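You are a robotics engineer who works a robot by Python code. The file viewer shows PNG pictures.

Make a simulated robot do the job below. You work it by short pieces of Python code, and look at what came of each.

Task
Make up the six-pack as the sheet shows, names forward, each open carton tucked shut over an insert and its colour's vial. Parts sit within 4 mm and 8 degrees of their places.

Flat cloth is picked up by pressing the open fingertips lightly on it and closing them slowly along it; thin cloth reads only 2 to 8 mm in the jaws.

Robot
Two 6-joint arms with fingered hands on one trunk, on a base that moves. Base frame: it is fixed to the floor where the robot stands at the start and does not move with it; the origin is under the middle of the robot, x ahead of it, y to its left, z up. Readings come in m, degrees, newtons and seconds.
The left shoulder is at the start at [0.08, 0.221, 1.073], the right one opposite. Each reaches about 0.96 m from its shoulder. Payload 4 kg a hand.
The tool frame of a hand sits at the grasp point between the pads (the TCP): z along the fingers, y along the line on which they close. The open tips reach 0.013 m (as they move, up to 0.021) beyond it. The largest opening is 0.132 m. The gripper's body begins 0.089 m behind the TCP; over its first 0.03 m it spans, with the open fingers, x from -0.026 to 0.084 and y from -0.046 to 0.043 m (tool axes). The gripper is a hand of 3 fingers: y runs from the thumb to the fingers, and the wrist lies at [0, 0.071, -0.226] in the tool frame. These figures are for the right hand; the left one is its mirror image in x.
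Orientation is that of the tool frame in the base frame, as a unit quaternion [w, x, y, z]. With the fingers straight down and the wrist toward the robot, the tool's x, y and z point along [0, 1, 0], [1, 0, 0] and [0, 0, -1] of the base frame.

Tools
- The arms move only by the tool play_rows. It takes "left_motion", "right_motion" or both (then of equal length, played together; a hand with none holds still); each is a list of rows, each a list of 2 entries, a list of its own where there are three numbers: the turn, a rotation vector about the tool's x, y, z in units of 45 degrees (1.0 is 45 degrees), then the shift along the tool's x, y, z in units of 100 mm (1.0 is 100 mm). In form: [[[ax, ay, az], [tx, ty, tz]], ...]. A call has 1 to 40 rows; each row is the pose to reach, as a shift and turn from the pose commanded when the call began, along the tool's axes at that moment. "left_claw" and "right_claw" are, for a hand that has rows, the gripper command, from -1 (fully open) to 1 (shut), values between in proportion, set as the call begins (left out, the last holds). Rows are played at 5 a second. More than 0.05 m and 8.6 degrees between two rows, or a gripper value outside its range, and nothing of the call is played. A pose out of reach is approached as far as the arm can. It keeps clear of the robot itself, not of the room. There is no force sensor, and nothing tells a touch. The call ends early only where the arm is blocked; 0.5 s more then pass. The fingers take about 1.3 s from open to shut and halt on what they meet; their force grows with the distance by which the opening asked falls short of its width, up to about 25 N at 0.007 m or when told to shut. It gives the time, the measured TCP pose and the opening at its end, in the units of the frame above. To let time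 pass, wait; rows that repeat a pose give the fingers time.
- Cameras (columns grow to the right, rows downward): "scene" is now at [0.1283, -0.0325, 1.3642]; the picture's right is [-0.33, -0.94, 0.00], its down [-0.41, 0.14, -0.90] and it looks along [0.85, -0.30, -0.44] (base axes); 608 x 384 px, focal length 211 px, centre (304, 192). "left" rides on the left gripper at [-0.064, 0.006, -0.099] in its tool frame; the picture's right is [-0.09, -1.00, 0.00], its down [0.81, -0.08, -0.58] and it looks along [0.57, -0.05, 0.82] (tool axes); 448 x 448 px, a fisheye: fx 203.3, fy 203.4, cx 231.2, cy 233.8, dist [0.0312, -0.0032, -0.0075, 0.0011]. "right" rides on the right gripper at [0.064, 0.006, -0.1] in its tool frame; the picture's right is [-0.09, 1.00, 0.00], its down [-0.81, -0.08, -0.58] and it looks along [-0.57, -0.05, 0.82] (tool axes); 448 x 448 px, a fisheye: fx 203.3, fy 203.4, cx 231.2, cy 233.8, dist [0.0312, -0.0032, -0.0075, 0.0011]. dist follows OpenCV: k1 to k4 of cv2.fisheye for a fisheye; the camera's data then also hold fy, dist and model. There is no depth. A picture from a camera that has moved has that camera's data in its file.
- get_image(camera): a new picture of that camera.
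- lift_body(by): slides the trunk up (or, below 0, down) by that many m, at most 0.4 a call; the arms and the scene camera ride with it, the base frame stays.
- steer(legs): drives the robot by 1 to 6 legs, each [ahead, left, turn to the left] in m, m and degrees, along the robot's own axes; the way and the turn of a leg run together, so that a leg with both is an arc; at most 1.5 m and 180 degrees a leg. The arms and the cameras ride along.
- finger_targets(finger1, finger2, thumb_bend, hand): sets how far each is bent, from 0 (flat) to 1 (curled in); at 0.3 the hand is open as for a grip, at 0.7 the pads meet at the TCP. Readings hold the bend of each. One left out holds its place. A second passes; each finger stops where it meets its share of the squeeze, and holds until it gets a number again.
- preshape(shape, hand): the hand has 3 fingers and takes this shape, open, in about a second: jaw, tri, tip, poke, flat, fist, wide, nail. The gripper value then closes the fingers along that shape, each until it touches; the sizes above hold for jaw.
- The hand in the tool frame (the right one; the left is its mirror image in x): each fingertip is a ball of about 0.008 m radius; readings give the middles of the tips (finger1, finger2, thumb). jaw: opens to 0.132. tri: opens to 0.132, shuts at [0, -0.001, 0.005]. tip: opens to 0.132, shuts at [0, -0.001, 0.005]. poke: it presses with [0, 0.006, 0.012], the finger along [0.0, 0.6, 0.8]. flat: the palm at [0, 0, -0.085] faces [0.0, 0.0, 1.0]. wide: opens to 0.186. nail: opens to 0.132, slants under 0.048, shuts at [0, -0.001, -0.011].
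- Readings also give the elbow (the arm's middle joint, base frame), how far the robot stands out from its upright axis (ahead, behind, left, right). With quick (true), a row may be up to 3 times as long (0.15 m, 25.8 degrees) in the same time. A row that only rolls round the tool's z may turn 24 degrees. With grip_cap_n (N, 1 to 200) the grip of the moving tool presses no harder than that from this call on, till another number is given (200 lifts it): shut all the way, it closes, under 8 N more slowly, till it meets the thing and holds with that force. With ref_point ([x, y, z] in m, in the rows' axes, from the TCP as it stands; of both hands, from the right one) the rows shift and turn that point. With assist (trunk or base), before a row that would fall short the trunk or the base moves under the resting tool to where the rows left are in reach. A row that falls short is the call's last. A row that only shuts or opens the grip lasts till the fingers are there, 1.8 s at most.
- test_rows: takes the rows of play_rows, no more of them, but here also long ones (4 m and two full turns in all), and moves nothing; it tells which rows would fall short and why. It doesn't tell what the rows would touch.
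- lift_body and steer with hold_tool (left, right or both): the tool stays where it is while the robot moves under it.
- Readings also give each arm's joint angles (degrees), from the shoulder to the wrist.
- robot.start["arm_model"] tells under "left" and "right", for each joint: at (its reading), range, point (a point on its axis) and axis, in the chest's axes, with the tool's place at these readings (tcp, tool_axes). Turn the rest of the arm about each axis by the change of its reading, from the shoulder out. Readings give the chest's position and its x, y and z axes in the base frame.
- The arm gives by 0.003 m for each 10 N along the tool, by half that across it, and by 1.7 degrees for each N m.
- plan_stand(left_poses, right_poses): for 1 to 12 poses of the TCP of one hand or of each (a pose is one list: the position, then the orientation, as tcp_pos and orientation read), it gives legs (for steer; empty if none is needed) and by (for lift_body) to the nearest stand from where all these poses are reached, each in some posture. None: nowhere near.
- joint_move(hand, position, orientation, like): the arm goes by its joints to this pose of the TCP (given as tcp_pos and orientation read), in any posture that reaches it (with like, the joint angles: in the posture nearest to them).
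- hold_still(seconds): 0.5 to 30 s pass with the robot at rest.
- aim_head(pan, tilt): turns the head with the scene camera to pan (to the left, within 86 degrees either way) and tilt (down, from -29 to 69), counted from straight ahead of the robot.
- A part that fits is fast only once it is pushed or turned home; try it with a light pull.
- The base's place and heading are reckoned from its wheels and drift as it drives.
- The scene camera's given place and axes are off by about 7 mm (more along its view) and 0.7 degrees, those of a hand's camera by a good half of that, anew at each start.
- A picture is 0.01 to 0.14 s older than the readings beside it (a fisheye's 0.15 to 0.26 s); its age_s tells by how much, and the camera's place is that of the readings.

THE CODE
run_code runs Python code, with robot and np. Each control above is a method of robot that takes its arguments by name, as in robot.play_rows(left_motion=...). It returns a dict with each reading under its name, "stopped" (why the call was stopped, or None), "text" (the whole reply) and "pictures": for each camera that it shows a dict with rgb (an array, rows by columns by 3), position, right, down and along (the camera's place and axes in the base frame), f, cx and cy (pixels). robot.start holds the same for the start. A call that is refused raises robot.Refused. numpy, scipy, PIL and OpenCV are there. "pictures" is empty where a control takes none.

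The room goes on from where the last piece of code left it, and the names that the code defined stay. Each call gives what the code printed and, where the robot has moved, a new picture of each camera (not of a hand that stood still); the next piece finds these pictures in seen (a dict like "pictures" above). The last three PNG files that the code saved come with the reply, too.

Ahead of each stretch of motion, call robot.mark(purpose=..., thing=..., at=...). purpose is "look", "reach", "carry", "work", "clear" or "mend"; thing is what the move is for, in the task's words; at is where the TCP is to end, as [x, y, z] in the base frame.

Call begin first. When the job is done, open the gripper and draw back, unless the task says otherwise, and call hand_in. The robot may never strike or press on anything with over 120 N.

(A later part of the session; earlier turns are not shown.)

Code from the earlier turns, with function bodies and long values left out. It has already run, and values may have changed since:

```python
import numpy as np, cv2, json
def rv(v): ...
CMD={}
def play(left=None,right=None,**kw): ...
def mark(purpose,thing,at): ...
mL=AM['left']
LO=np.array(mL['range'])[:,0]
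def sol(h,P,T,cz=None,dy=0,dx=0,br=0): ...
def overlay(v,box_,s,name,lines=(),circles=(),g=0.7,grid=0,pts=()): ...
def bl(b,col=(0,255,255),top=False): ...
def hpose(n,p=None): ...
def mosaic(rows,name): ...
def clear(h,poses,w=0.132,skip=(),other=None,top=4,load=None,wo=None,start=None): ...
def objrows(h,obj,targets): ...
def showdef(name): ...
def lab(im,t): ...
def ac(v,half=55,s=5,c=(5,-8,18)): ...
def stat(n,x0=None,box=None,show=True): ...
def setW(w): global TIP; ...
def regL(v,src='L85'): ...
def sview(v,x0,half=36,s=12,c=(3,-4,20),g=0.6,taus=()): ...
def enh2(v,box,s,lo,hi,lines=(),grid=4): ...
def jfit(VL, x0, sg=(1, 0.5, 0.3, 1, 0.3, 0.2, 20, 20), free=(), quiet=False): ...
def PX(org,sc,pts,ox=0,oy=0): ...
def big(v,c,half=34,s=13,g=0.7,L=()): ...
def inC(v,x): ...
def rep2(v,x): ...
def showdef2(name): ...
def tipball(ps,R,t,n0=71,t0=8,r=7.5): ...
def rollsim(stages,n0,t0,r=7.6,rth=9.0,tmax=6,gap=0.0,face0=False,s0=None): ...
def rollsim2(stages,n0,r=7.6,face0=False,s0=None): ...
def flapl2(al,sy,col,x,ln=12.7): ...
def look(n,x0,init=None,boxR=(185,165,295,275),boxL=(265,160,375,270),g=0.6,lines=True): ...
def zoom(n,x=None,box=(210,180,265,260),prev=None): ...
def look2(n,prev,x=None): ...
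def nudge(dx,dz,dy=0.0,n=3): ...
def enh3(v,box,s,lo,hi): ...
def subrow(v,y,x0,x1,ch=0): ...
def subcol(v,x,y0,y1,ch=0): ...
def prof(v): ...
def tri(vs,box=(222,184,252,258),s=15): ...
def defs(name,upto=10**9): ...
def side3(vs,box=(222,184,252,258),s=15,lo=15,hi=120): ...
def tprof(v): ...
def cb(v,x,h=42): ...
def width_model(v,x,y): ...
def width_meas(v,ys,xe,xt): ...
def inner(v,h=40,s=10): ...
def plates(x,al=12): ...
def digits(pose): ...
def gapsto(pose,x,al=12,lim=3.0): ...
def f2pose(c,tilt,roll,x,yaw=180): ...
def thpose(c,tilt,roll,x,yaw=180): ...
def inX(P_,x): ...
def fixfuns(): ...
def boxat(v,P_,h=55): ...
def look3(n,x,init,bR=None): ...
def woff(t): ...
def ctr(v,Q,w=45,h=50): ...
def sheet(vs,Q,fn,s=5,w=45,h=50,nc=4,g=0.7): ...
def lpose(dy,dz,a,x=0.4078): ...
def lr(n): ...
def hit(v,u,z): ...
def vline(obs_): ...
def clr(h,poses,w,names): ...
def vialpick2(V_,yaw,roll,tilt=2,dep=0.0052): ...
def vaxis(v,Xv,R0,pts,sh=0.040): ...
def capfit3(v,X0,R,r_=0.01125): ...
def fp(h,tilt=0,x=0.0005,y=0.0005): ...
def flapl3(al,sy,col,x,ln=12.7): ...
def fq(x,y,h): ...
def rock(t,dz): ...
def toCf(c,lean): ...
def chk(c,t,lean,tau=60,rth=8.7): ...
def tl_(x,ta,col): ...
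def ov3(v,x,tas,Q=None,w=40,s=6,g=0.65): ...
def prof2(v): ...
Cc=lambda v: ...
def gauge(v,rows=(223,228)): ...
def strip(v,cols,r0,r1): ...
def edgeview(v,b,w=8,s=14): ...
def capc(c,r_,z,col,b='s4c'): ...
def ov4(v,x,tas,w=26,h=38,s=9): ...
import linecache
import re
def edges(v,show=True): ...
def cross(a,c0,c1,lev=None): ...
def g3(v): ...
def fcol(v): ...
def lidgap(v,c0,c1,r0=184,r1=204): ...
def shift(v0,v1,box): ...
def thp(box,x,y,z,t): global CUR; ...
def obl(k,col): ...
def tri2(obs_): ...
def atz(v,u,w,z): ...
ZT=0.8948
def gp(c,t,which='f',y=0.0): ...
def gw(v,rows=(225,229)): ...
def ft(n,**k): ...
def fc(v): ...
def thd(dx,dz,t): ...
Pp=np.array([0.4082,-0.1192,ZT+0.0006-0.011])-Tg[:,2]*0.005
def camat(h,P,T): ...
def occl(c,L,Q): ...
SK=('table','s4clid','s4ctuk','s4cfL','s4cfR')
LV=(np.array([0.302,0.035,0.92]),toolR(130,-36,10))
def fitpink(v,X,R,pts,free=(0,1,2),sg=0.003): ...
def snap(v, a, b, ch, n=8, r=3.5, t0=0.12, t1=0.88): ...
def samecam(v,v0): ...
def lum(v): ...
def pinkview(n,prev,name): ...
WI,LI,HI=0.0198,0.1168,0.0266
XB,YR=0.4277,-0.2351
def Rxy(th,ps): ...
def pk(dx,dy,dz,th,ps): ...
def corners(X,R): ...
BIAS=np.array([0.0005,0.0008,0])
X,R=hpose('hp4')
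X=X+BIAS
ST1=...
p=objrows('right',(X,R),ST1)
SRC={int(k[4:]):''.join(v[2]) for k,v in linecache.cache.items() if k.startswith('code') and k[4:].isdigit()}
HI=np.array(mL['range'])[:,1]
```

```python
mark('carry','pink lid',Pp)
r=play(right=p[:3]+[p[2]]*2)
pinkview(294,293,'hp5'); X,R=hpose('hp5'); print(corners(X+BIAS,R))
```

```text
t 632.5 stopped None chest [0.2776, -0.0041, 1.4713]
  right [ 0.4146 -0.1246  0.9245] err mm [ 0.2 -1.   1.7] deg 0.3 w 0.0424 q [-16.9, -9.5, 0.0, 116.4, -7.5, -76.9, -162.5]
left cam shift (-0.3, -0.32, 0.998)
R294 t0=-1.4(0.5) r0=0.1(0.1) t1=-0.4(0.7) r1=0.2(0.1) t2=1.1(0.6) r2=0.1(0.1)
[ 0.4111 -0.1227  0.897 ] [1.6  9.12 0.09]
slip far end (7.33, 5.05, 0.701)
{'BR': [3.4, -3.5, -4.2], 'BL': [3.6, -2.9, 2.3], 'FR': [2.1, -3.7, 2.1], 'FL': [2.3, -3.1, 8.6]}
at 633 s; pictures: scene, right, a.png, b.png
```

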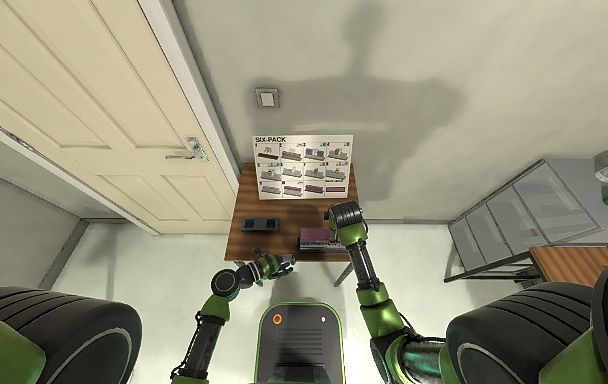

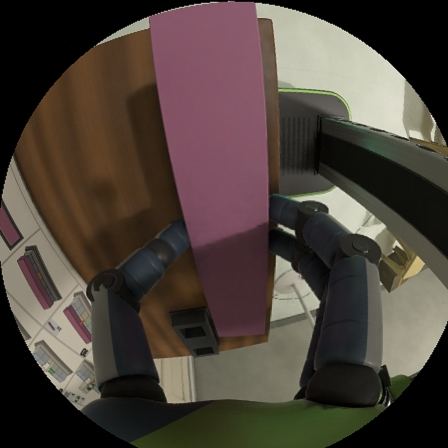

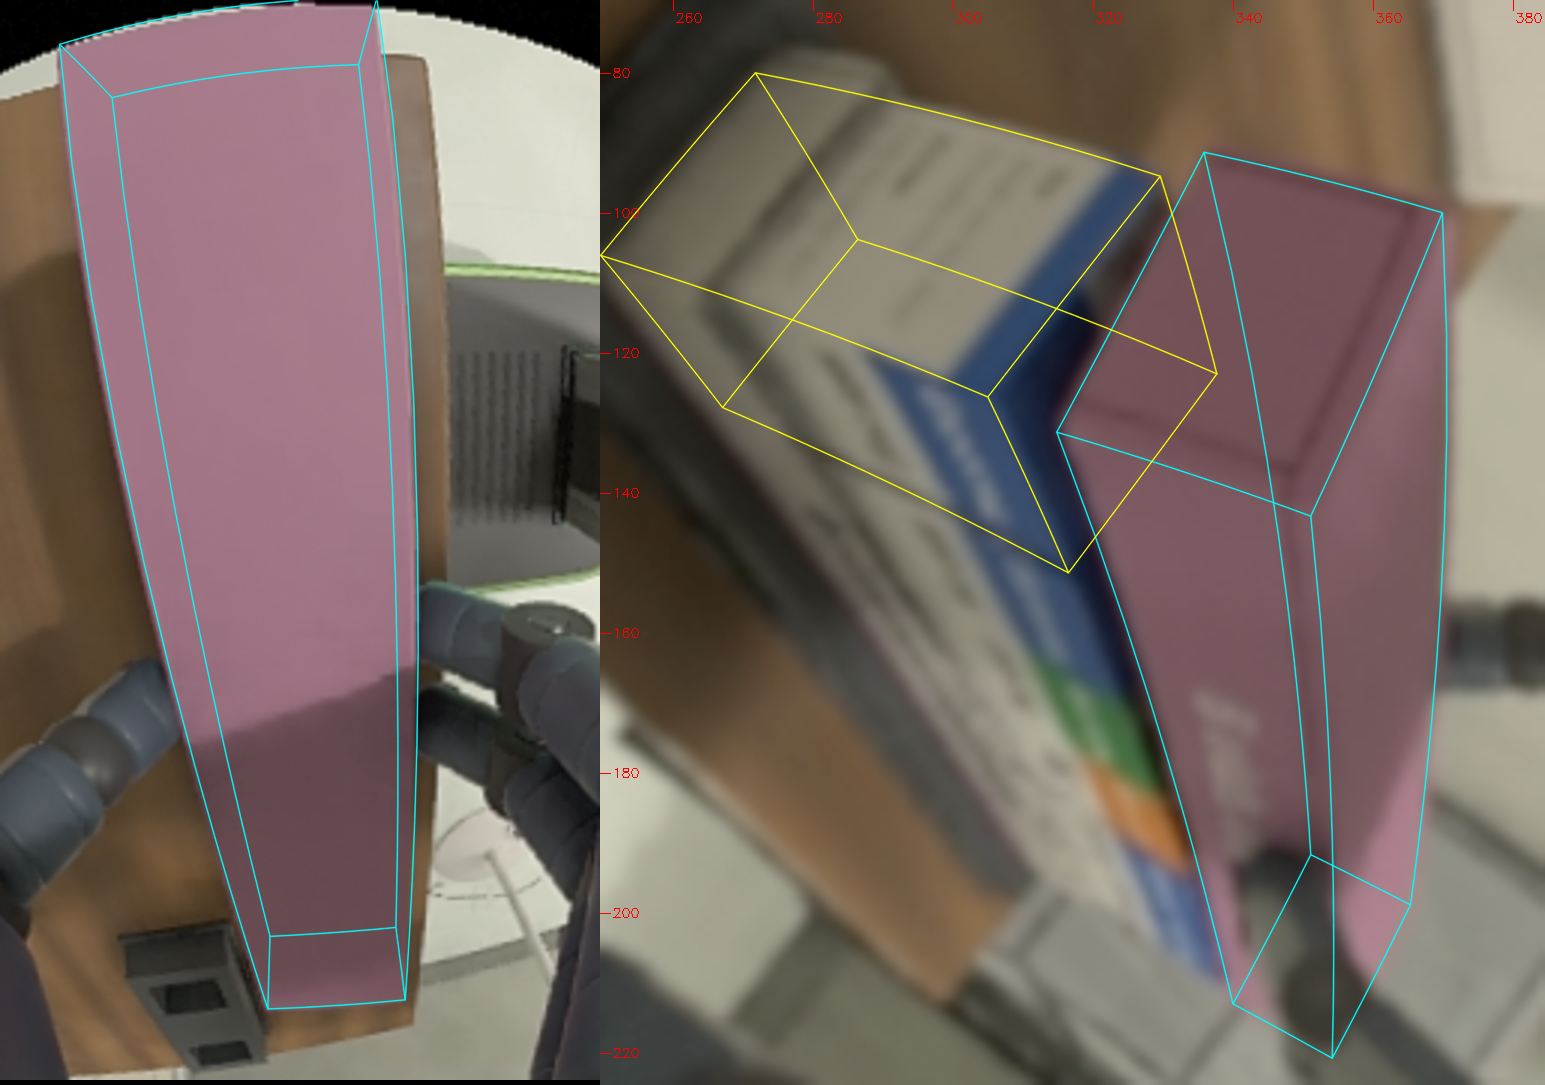

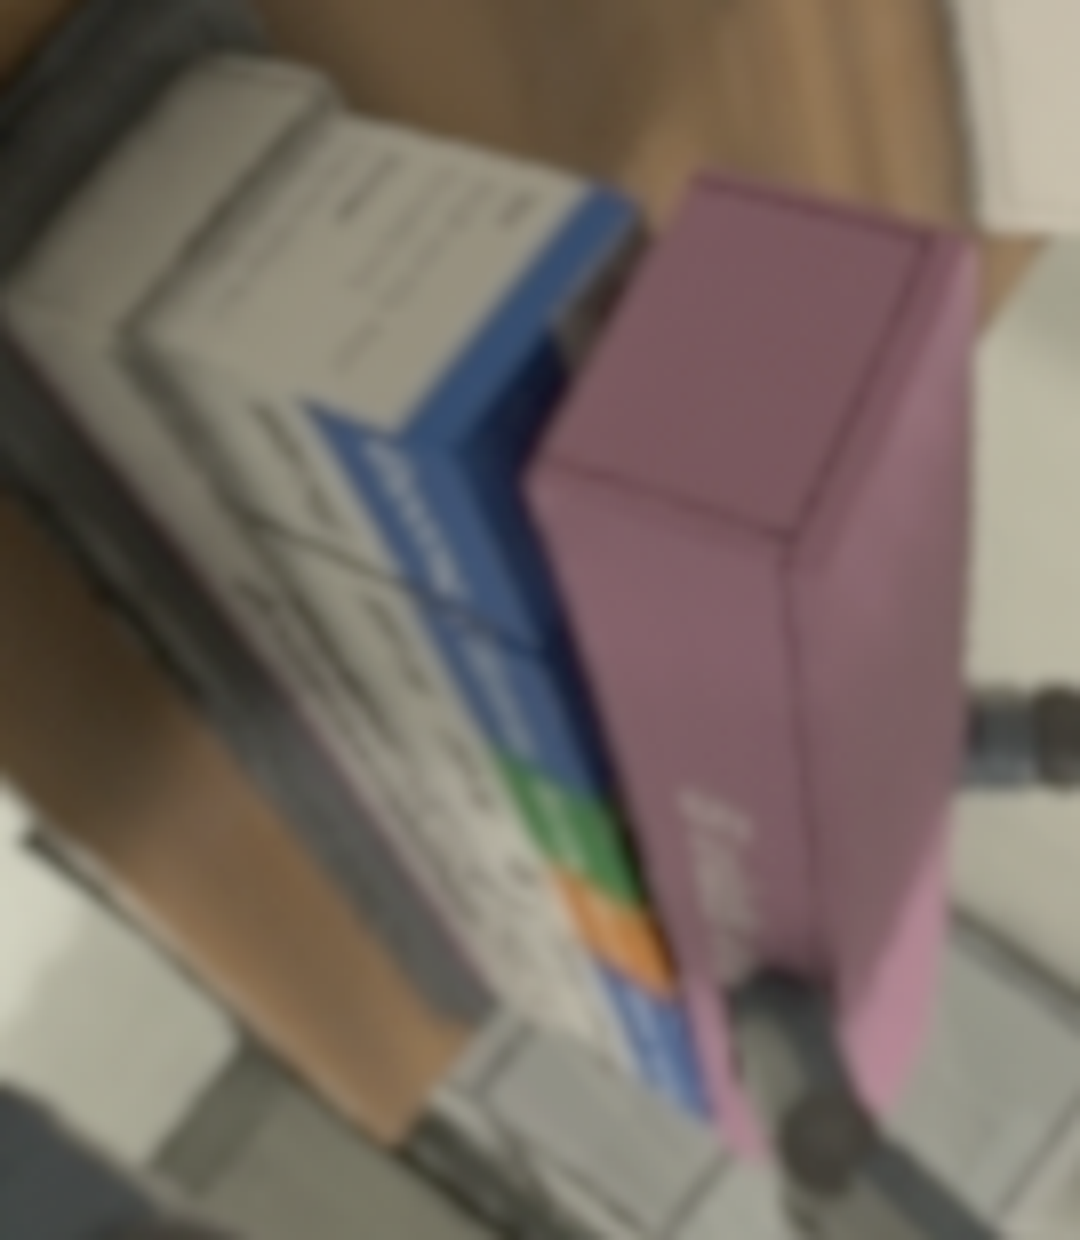

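```python
BIAS=np.array([0.001,0.0005,0.0003]); X,R=hpose('hp5'); X=X+BIAS; print(corners(X,R))
ST2=[pk(3,-1.2,-3.8,9,1.5),pk(3,1.5,-3.8,9,1.5),pk(3,1.5,-3.8,9,0.7),pk(3,1.5,-3.8,9,0)]
p=objrows('right',(X,R),ST2)
r=play(right=p+[p[-1]]*2)
pinkview(295,294,'hp6'); X,R=hpose('hp6'); print(corners(X+BIAS,R))
```

```text
{'BR': [3.9, -3.8, -3.9], 'BL': [4.1, -3.2, 2.6], 'FR': [2.6, -4.0, 2.4], 'FL': [2.8, -3.4, 8.9]}
t 633.8 stopped None chest [0.2776, -0.0042, 1.4713]
  right [ 0.4133 -0.1181  0.9201] err mm [-0.1 -0.7  0.5] deg 0.4 w 0.0424 q [-19.3, -9.1, 0.0, 115.3, -10.2, -77.2, -160.6]
left cam shift (-0.32, -0.31, 0.998)
R295 t0=-1.1(0.5) r0=0.1(0.1) t1=-0.2(0.7) r1=0.2(0.1) t2=1.0(0.6) r2=0.1(0.1)
[ 0.4095 -0.1172  0.8921] [-0.03  9.26  0.05]
slip far end (-4.04, 12.96, 0.657)
{'BR': [2.4, 1.6, -5.5], 'BL': [2.2, 2.3, -5.6], 'FR': [1.1, 1.6, 0.8], 'FL': [0.9, 2.3, 0.7]}
at 634 s; pictures: scene, right, a.png, b.png
```

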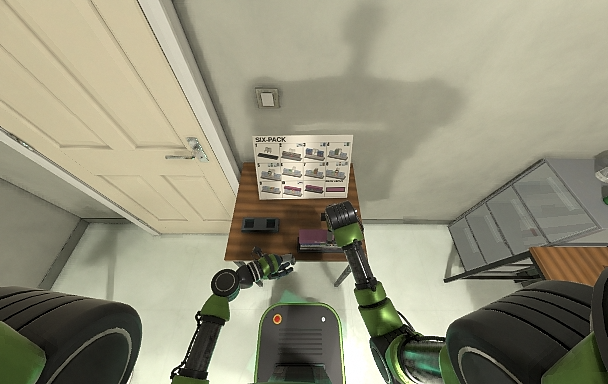

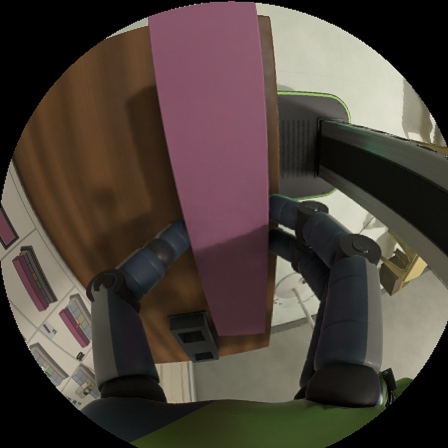

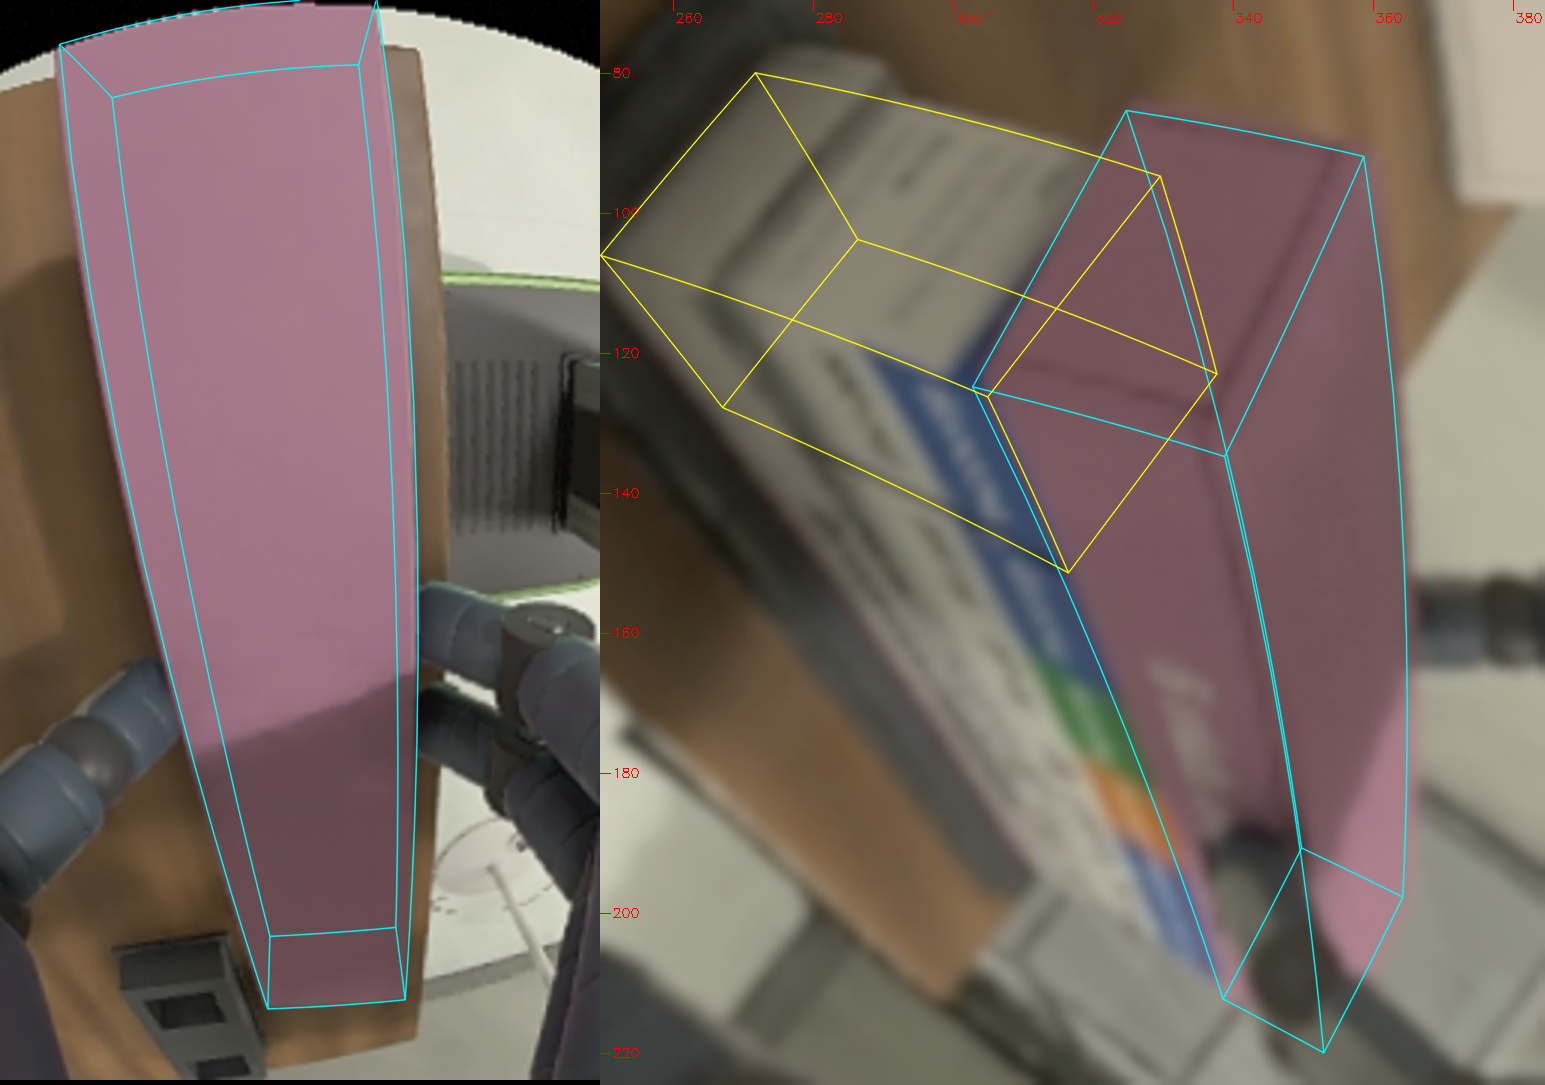

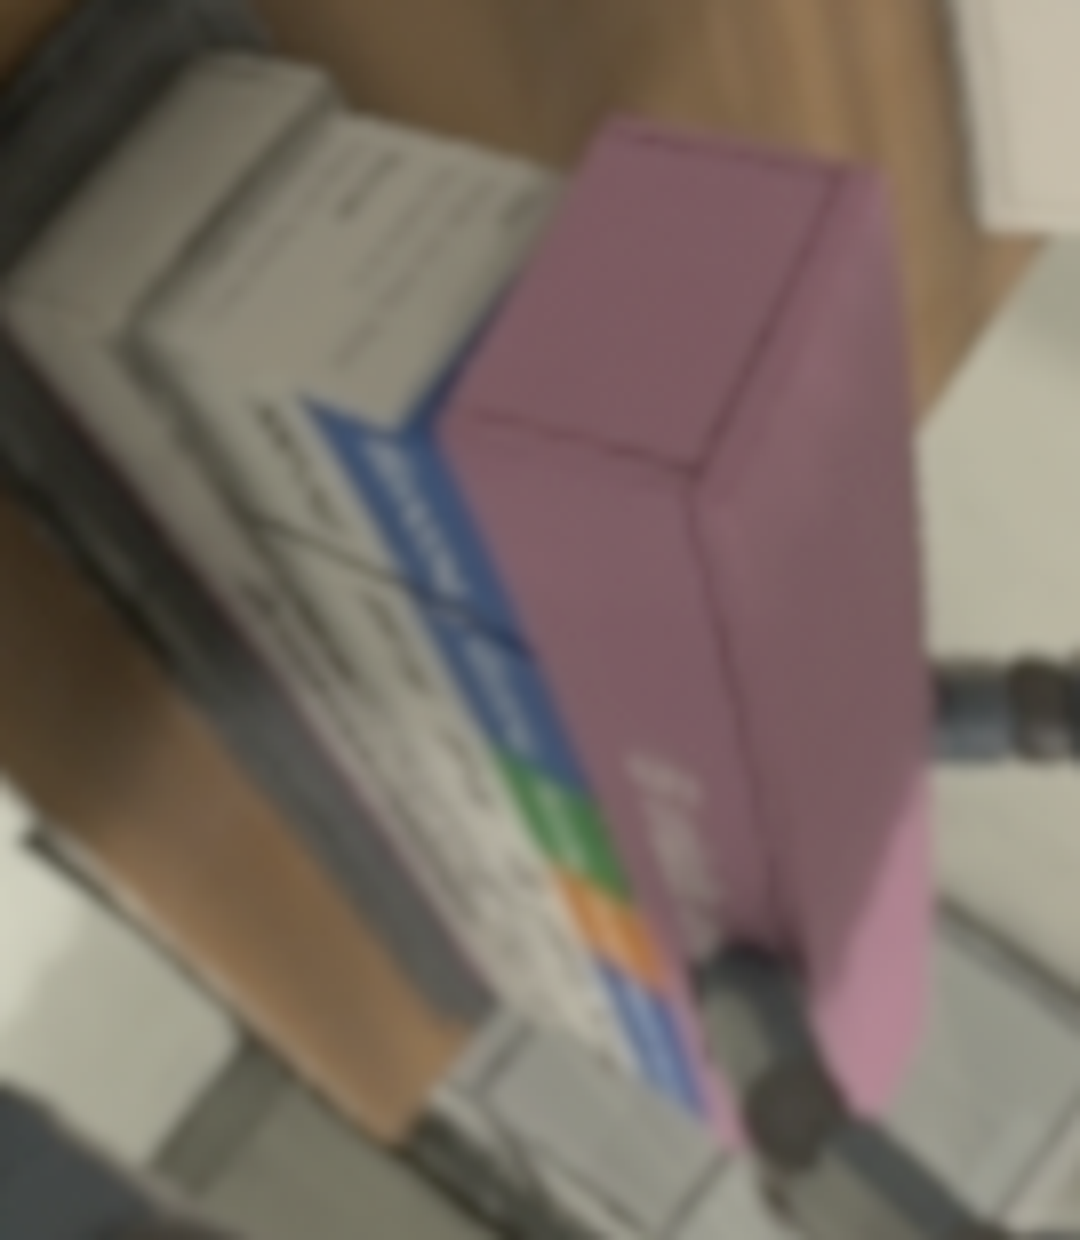

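```python
for nm in ['pk','corners','pinkview','objrows','play','hpose','shot']:
    try:
        showdef2(nm)
    except Exception as e:
        print(nm,'ERR',e)
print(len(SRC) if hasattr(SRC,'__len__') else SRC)
```

```text
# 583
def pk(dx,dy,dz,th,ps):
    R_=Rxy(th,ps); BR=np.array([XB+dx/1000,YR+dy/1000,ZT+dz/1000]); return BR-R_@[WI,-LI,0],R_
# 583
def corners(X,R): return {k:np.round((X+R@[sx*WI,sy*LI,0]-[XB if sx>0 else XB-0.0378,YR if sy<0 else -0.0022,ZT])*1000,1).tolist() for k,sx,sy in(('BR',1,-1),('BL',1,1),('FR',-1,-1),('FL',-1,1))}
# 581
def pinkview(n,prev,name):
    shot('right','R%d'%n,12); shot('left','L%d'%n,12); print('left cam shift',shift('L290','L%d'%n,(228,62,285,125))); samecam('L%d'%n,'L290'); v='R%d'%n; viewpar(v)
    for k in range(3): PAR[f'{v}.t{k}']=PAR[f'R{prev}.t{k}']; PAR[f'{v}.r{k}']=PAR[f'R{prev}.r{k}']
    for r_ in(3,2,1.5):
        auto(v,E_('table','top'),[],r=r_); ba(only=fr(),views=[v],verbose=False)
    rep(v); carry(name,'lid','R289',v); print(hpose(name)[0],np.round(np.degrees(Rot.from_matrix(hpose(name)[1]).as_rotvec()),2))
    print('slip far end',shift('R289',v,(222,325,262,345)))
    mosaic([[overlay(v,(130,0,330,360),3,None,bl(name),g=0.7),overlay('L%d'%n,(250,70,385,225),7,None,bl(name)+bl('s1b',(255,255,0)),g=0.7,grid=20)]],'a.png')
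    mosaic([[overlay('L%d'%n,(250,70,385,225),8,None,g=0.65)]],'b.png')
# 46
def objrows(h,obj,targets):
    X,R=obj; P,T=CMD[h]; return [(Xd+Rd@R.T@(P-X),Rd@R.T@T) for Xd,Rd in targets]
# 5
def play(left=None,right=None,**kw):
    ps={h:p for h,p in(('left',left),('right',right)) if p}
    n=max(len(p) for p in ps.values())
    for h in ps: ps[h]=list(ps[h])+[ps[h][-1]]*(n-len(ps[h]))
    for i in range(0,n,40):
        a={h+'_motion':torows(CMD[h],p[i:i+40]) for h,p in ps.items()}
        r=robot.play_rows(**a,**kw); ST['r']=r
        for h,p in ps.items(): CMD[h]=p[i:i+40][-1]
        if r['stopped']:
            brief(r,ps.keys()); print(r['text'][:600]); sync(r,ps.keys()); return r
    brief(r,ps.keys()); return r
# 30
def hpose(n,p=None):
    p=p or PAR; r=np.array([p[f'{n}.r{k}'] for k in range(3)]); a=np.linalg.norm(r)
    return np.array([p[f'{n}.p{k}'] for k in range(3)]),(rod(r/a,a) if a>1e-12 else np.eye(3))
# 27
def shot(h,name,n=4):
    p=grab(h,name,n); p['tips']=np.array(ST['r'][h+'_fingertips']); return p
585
at 634 s; pictures: none, as the robot has not moved
```

```python
ks=sorted(SRC.keys()) if isinstance(SRC,dict) else range(len(SRC))
for k in list(ks)[-4:]:
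    pass
print(SRC[584] if 584 in ks else None); print(SRC[585] if 585 in ks else None)
X,R=hpose('hp6'); print(corners(X+BIAS,R)); print(CMD['right'][0])
mosaic([[overlay('R295',(130,0,330,360),3,None,bl('hp6'),g=0.7),overlay('L295',(250,70,385,225),7,None,bl('hp6')+bl('s1b',(255,255,0)),g=0.7,grid=20)]],'a.png')
mosaic([[overlay('L295',(250,70,385,225),8,None,g=0.65)]],'b.png')
```

```text
SRC={int(k[4:]):''.join(v[2]) for k,v in linecache.cache.items() if k.startswith('code') and k[4:].isdigit()}
for k in sorted(SRC):
    if k>=515: break
    for l in SRC[k].split('\n'):
        if re.search(r'(^|[;,\s])(HI|WI|LI|XB|YR|LO|ST1|LD|RC|LV|SK|CO|AO|DR|BIAS|pr|pk|gp|gw|g3|fc|ft|snap|shift|cross|edges|lum|occl|corners|obl|atz|tri2|thd|thp|camat|pts|best)\s*(,[A-Za-z_,]*)?=[^=]',l) and not l.startswith(' ') and re.search(r'\b(HI|WI|LI|LO)\b',l): print(k,l[:250])
for name in('pr','pk','gp','gw','g3','fc','ft','snap','shift','cross','edges','lum','occl','corners','obl','atz','tri2','thd','thp','camat','Rxy','fcol','lidgap','samecam'):
    ks=[k for k in SRC if k<515 and re.search(r'def %s\('%name,SRC[k])]
    if ks: print('redefined',name,ks)
None
{'BR': [2.4, 1.6, -5.5], 'BL': [2.2, 2.3, -5.6], 'FR': [1.1, 1.6, 0.8], 'FL': [0.9, 2.3, 0.7]}
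[ 0.4134 -0.1174  0.9196]
at 634 s; pictures: a.png, b.png
```

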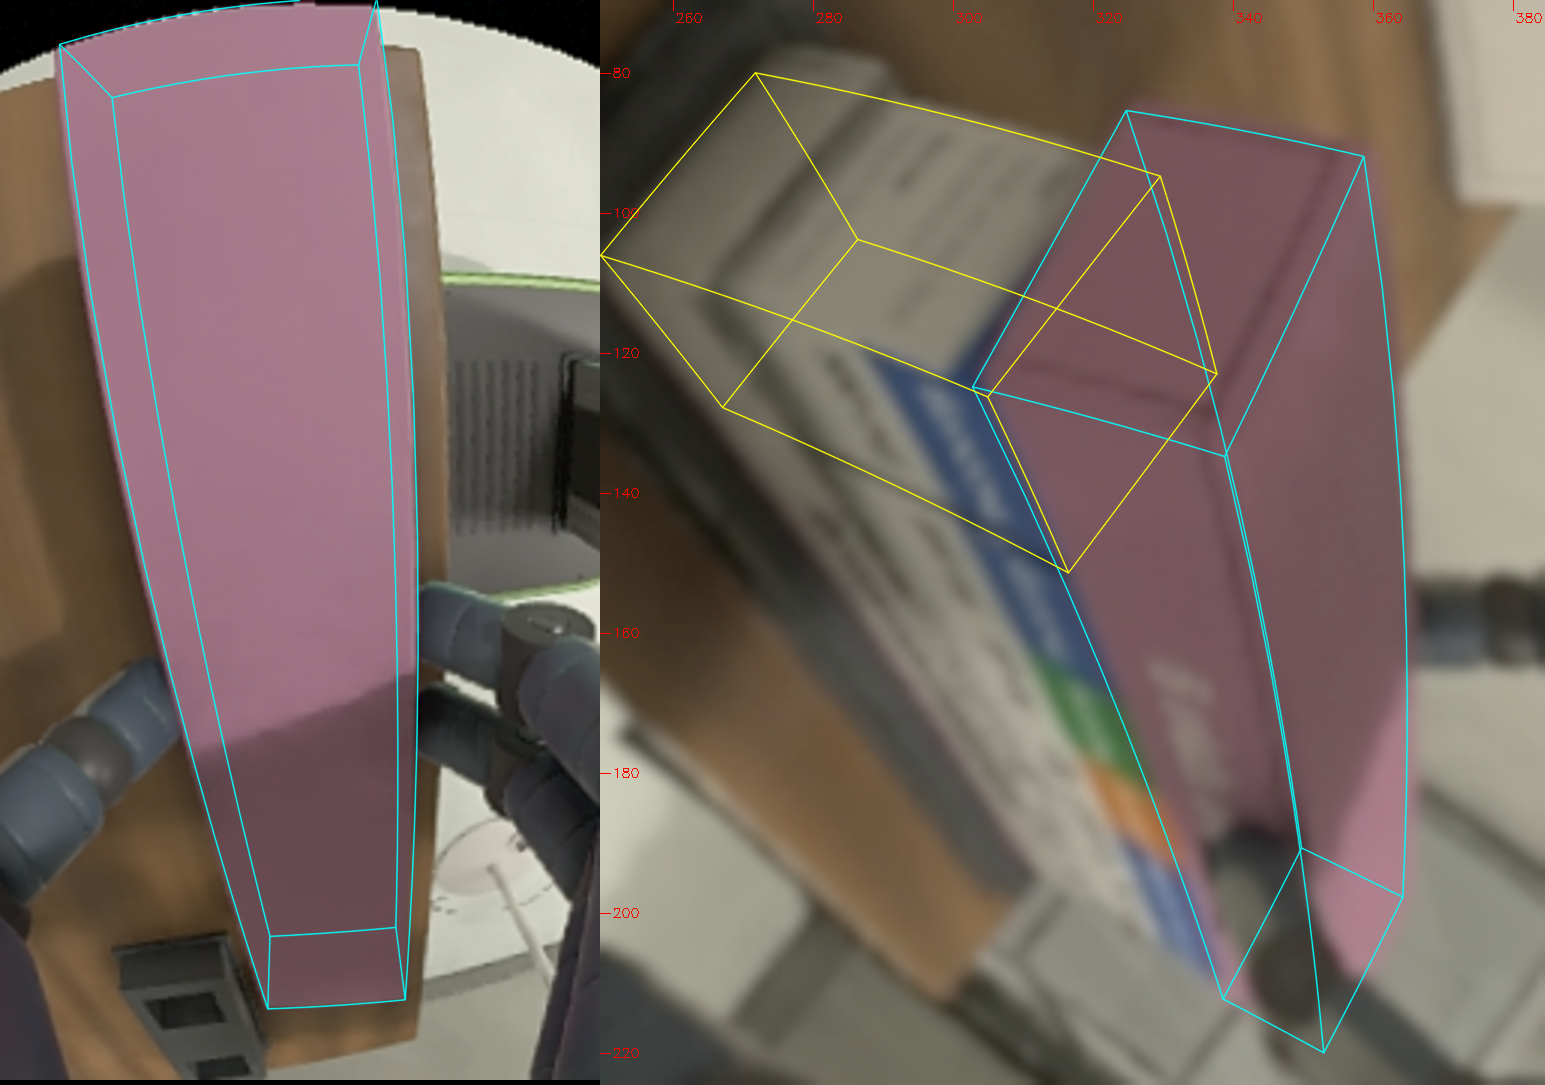

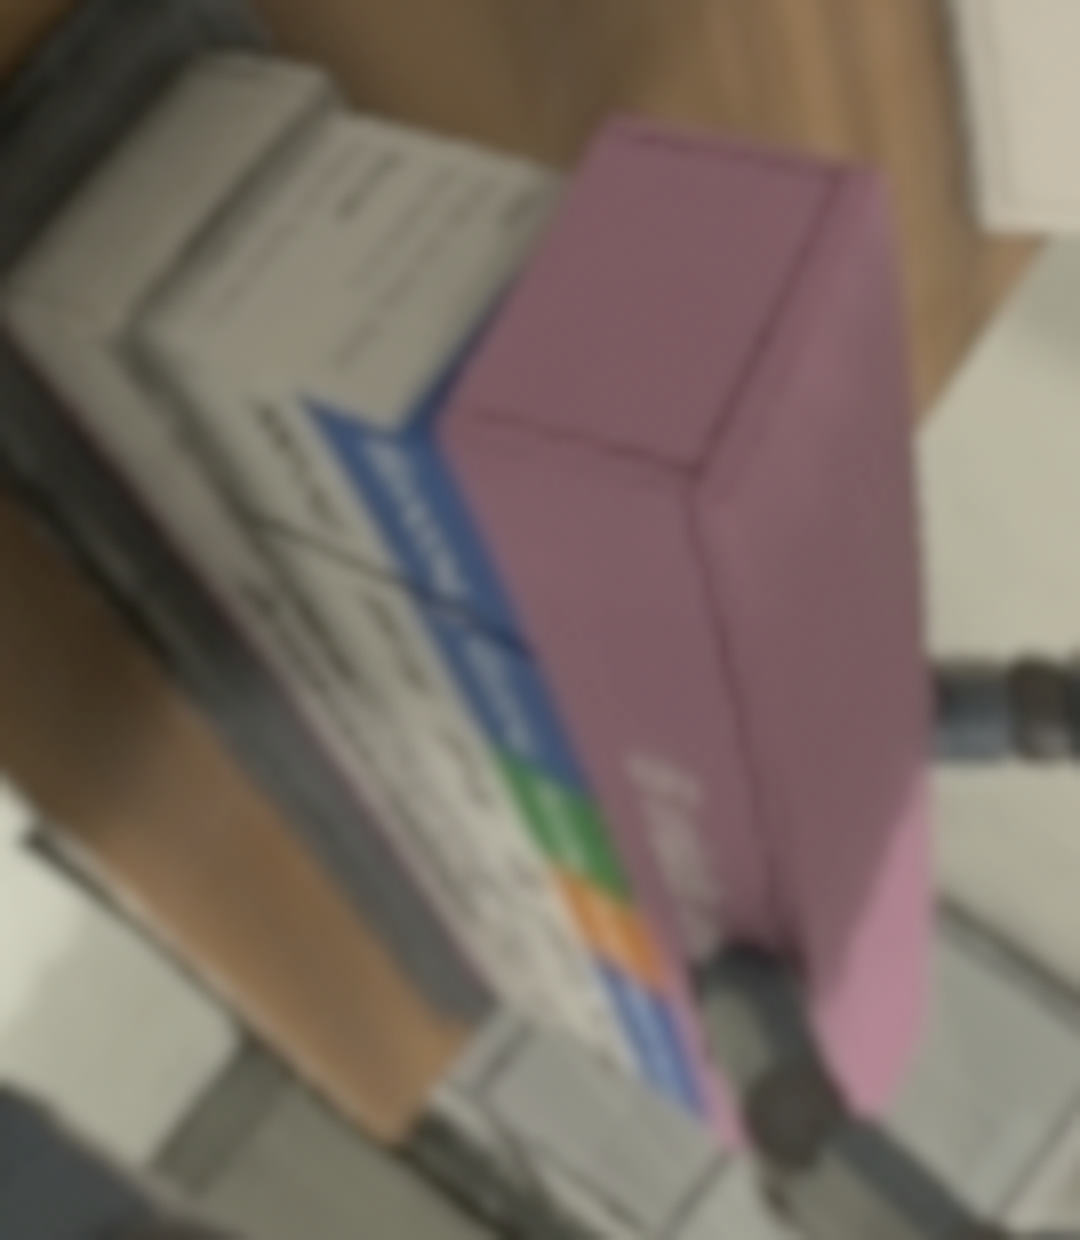

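```python
X,R=hpose('hp6'); X=X+BIAS
ST4=[pk(1.2,1.5,-4.6,9,0),pk(0,1.5,-4.2,9,0),pk(-1,1.5,-4,9,0)]
for t in ST4: print(corners(*t))
p=objrows('right',(X,R),ST4)
clear('right',p,w=0.043,skip=SK+('lid','glid','olid'),other=[LV],wo=0.016,top=3)
mark('carry','pink lid',p[-1][0])
r=play(right=p+[p[-1]]*2)
pinkview(296,295,'hp7'); X,R=hpose('hp7'); print(corners(X+BIAS,R))
```

```text
{'BR': [1.2, 1.5, -4.6], 'BL': [1.2, 2.2, -4.6], 'FR': [-0.1, 1.5, 1.6], 'FL': [-0.1, 2.2, 1.6]}
{'BR': [0.0, 1.5, -4.2], 'BL': [0.0, 2.2, -4.2], 'FR': [-1.3, 1.5, 2.0], 'FL': [-1.3, 2.2, 2.0]}
{'BR': [-1.0, 1.5, -4.0], 'BL': [-1.0, 2.2, -4.0], 'FR': [-2.3, 1.5, 2.2], 'FL': [-2.3, 2.2, 2.2]}
right rows 3 step 0.002 0.3 margin 11 dq 0 | s4c 12mm r2 th; s3c 12mm r2 th; s2 30mm r0 f
t 634.9 stopped None chest [0.2779, -0.0042, 1.4712]
  right [ 0.4105 -0.1189  0.9202] err mm [ 0.6 -1.4 -0.9] deg 0.3 w 0.0424 q [-19.5, -10.1, 0.0, 116.3, -10.4, -76.7, -160.4]
left cam shift (-0.6, 0.08, 0.996)
R296 t0=-1.6(0.5) r0=0.3(0.1) t1=-0.3(0.7) r1=0.3(0.1) t2=1.3(0.7) r2=0.1(0.1)
[ 0.4053 -0.1175  0.893 ] [-0.18  8.75  0.  ]
slip far end (-2.69, 23.9, 0.358)
{'BR': [-1.8, 1.3, -4.1], 'BL': [-1.9, 2.0, -4.9], 'FR': [-3.2, 1.3, 1.9], 'FL': [-3.2, 2.0, 1.2]}
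at 636 s; pictures: scene, right, a.png, b.png
```

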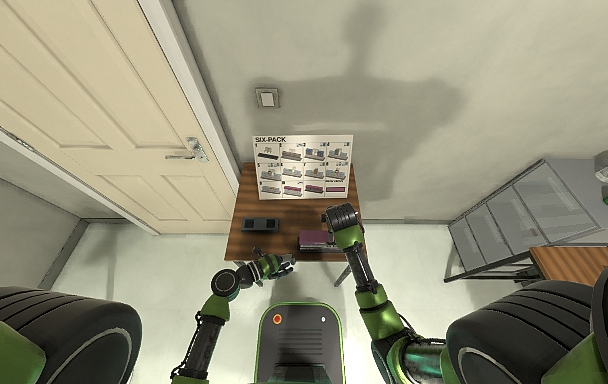

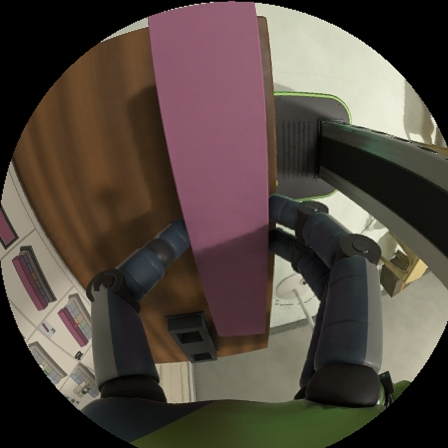

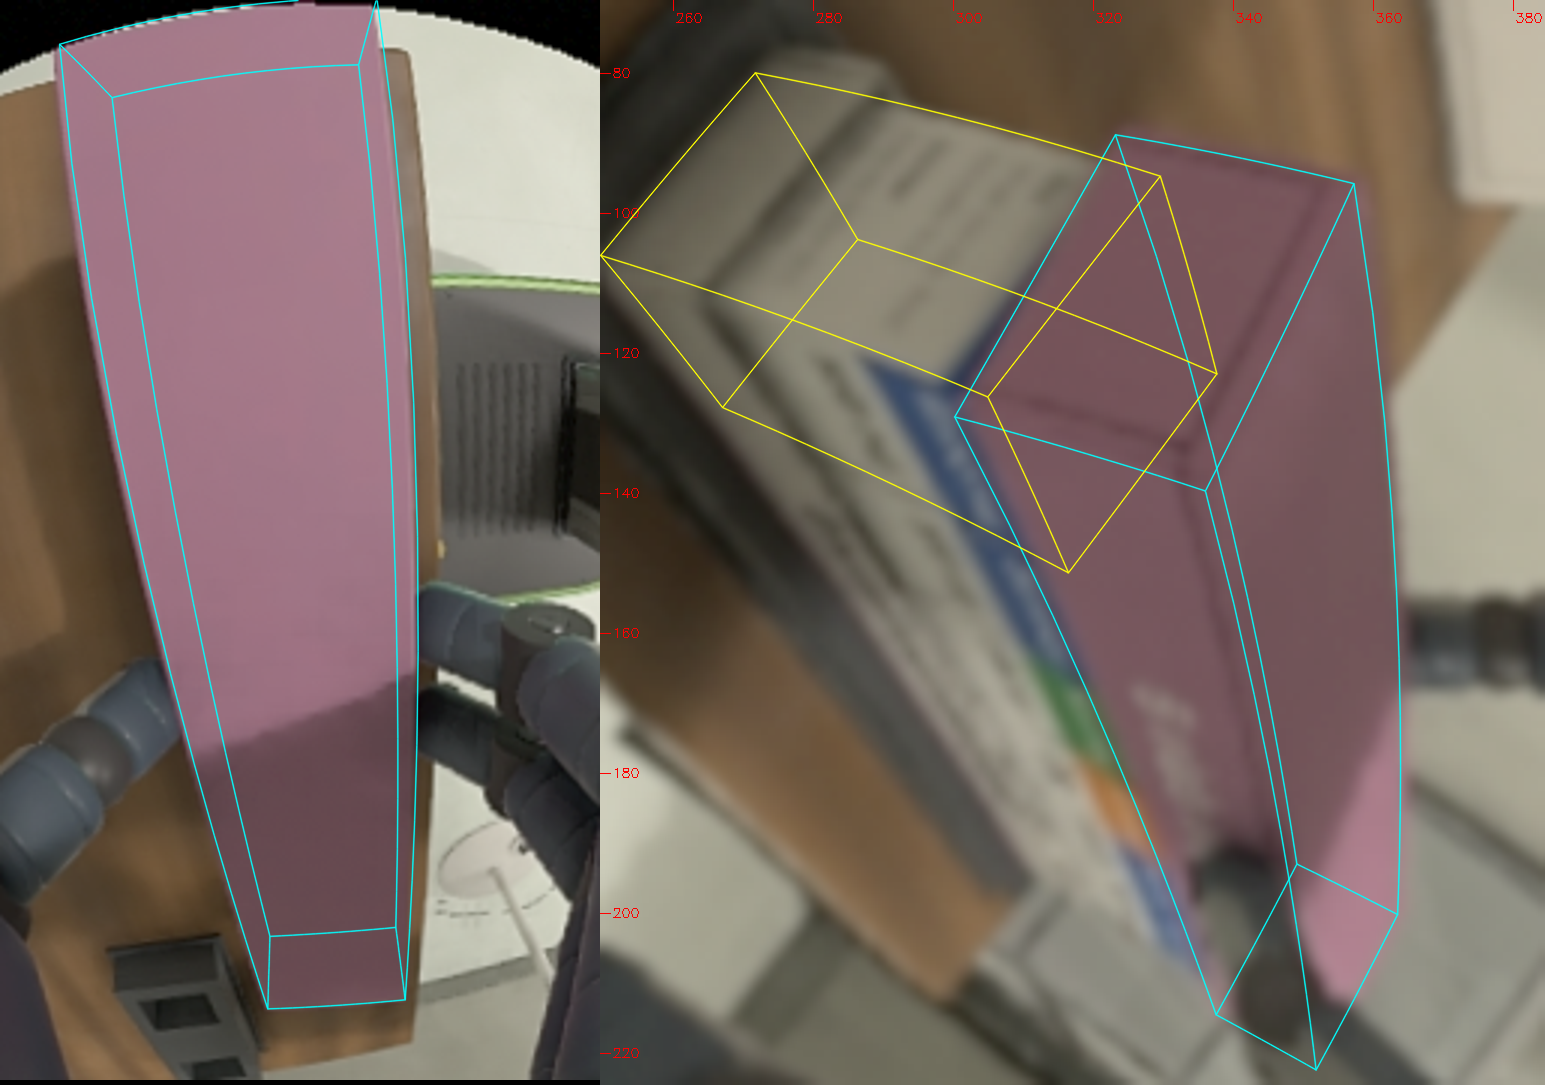

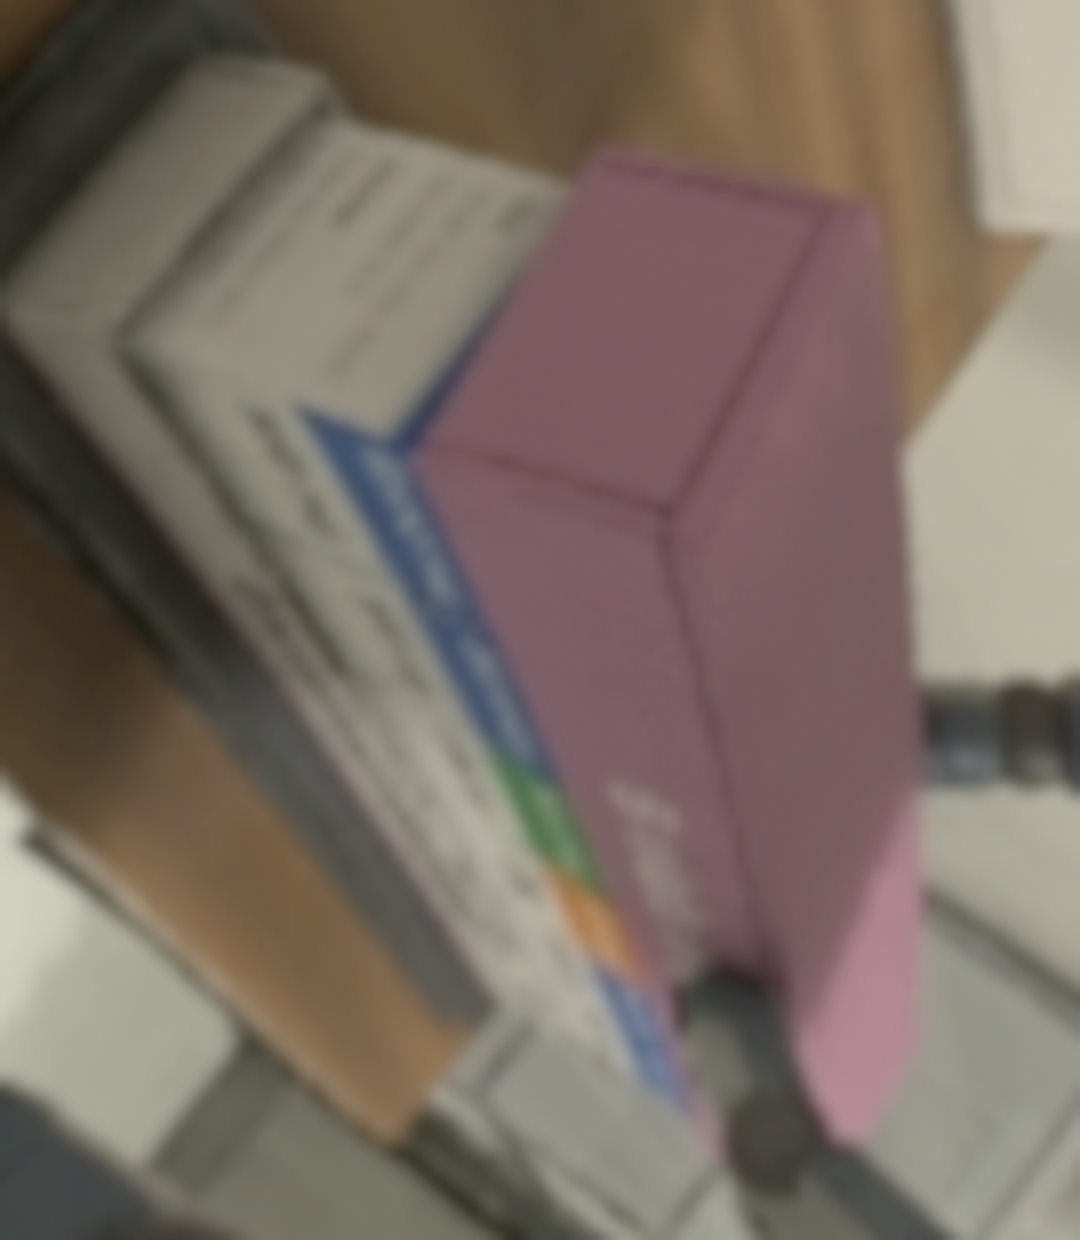

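```python
X,R=hpose('hp7'); X=X+BIAS
ST5=[pk(-1.5,1.3,-4.5,6,0),pk(-1.3,1.2,-5,3,0),pk(-0.8,1.0,-6,1.2,0),pk(-0.3,1.0,-7.5,0.3,0)]
for t in ST5: print(corners(*t))
p=objrows('right',(X,R),ST5)
clear('right',p,w=0.043,skip=SK+('lid','glid','olid'),other=[LV],wo=0.016,top=3)
r=play(right=p+[p[-1]]*2)
pinkview(297,296,'hp8'); X,R=hpose('hp8'); print(corners(X+BIAS,R)); print(r['right_fingertips'])
```

```text
{'BR': [-1.5, 1.3, -4.5], 'BL': [-1.5, 2.0, -4.5], 'FR': [-3.1, 1.3, -0.4], 'FL': [-3.1, 2.0, -0.4]}
{'BR': [-1.3, 1.2, -5.0], 'BL': [-1.3, 1.9, -5.0], 'FR': [-3.0, 1.2, -2.9], 'FL': [-3.0, 1.9, -2.9]}
{'BR': [-0.8, 1.0, -6.0], 'BL': [-0.8, 1.7, -6.0], 'FR': [-2.6, 1.0, -5.2], 'FL': [-2.6, 1.7, -5.2]}
{'BR': [-0.3, 1.0, -7.5], 'BL': [-0.3, 1.7, -7.5], 'FR': [-2.1, 1.0, -7.3], 'FL': [-2.1, 1.7, -7.3]}
right rows 4 step 0.002 3.0 margin 13 dq 4 | s4c 10mm r3 th; s3c 10mm r3 th; s2 26mm r3 f
t 637.2 stopped None chest [0.2775, -0.0042, 1.4712]
  right [ 0.4067 -0.1187  0.9155] err mm [-0.5 -0.7  0. ] deg 0.4 w 0.0424 q [-22.1, -15.6, 0.0, 118.8, -15.4, -66.8, -156.1]
left cam shift (-0.53, -0.15, 0.996)
R297 t0=-0.5(0.5) r0=0.1(0.1) t1=-0.3(0.6) r1=-0.0(0.1) t2=0.2(0.4) r2=-0.0(0.1)
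[ 0.4059 -0.118   0.888 ] [-0.11  0.15 -0.08]
slip far end None
{'BR': [-1.1, 0.8, -6.3], 'BL': [-0.8, 1.5, -6.7], 'FR': [-2.9, 0.8, -6.2], 'FL': [-2.6, 1.5, -6.6]}
[[0.0124, 0.0291, 0.0045], [-0.0111, 0.0288, 0.0052], [0.0, -0.0287, 0.0038]]
at 637 s; pictures: scene, right, a.png, b.png
```

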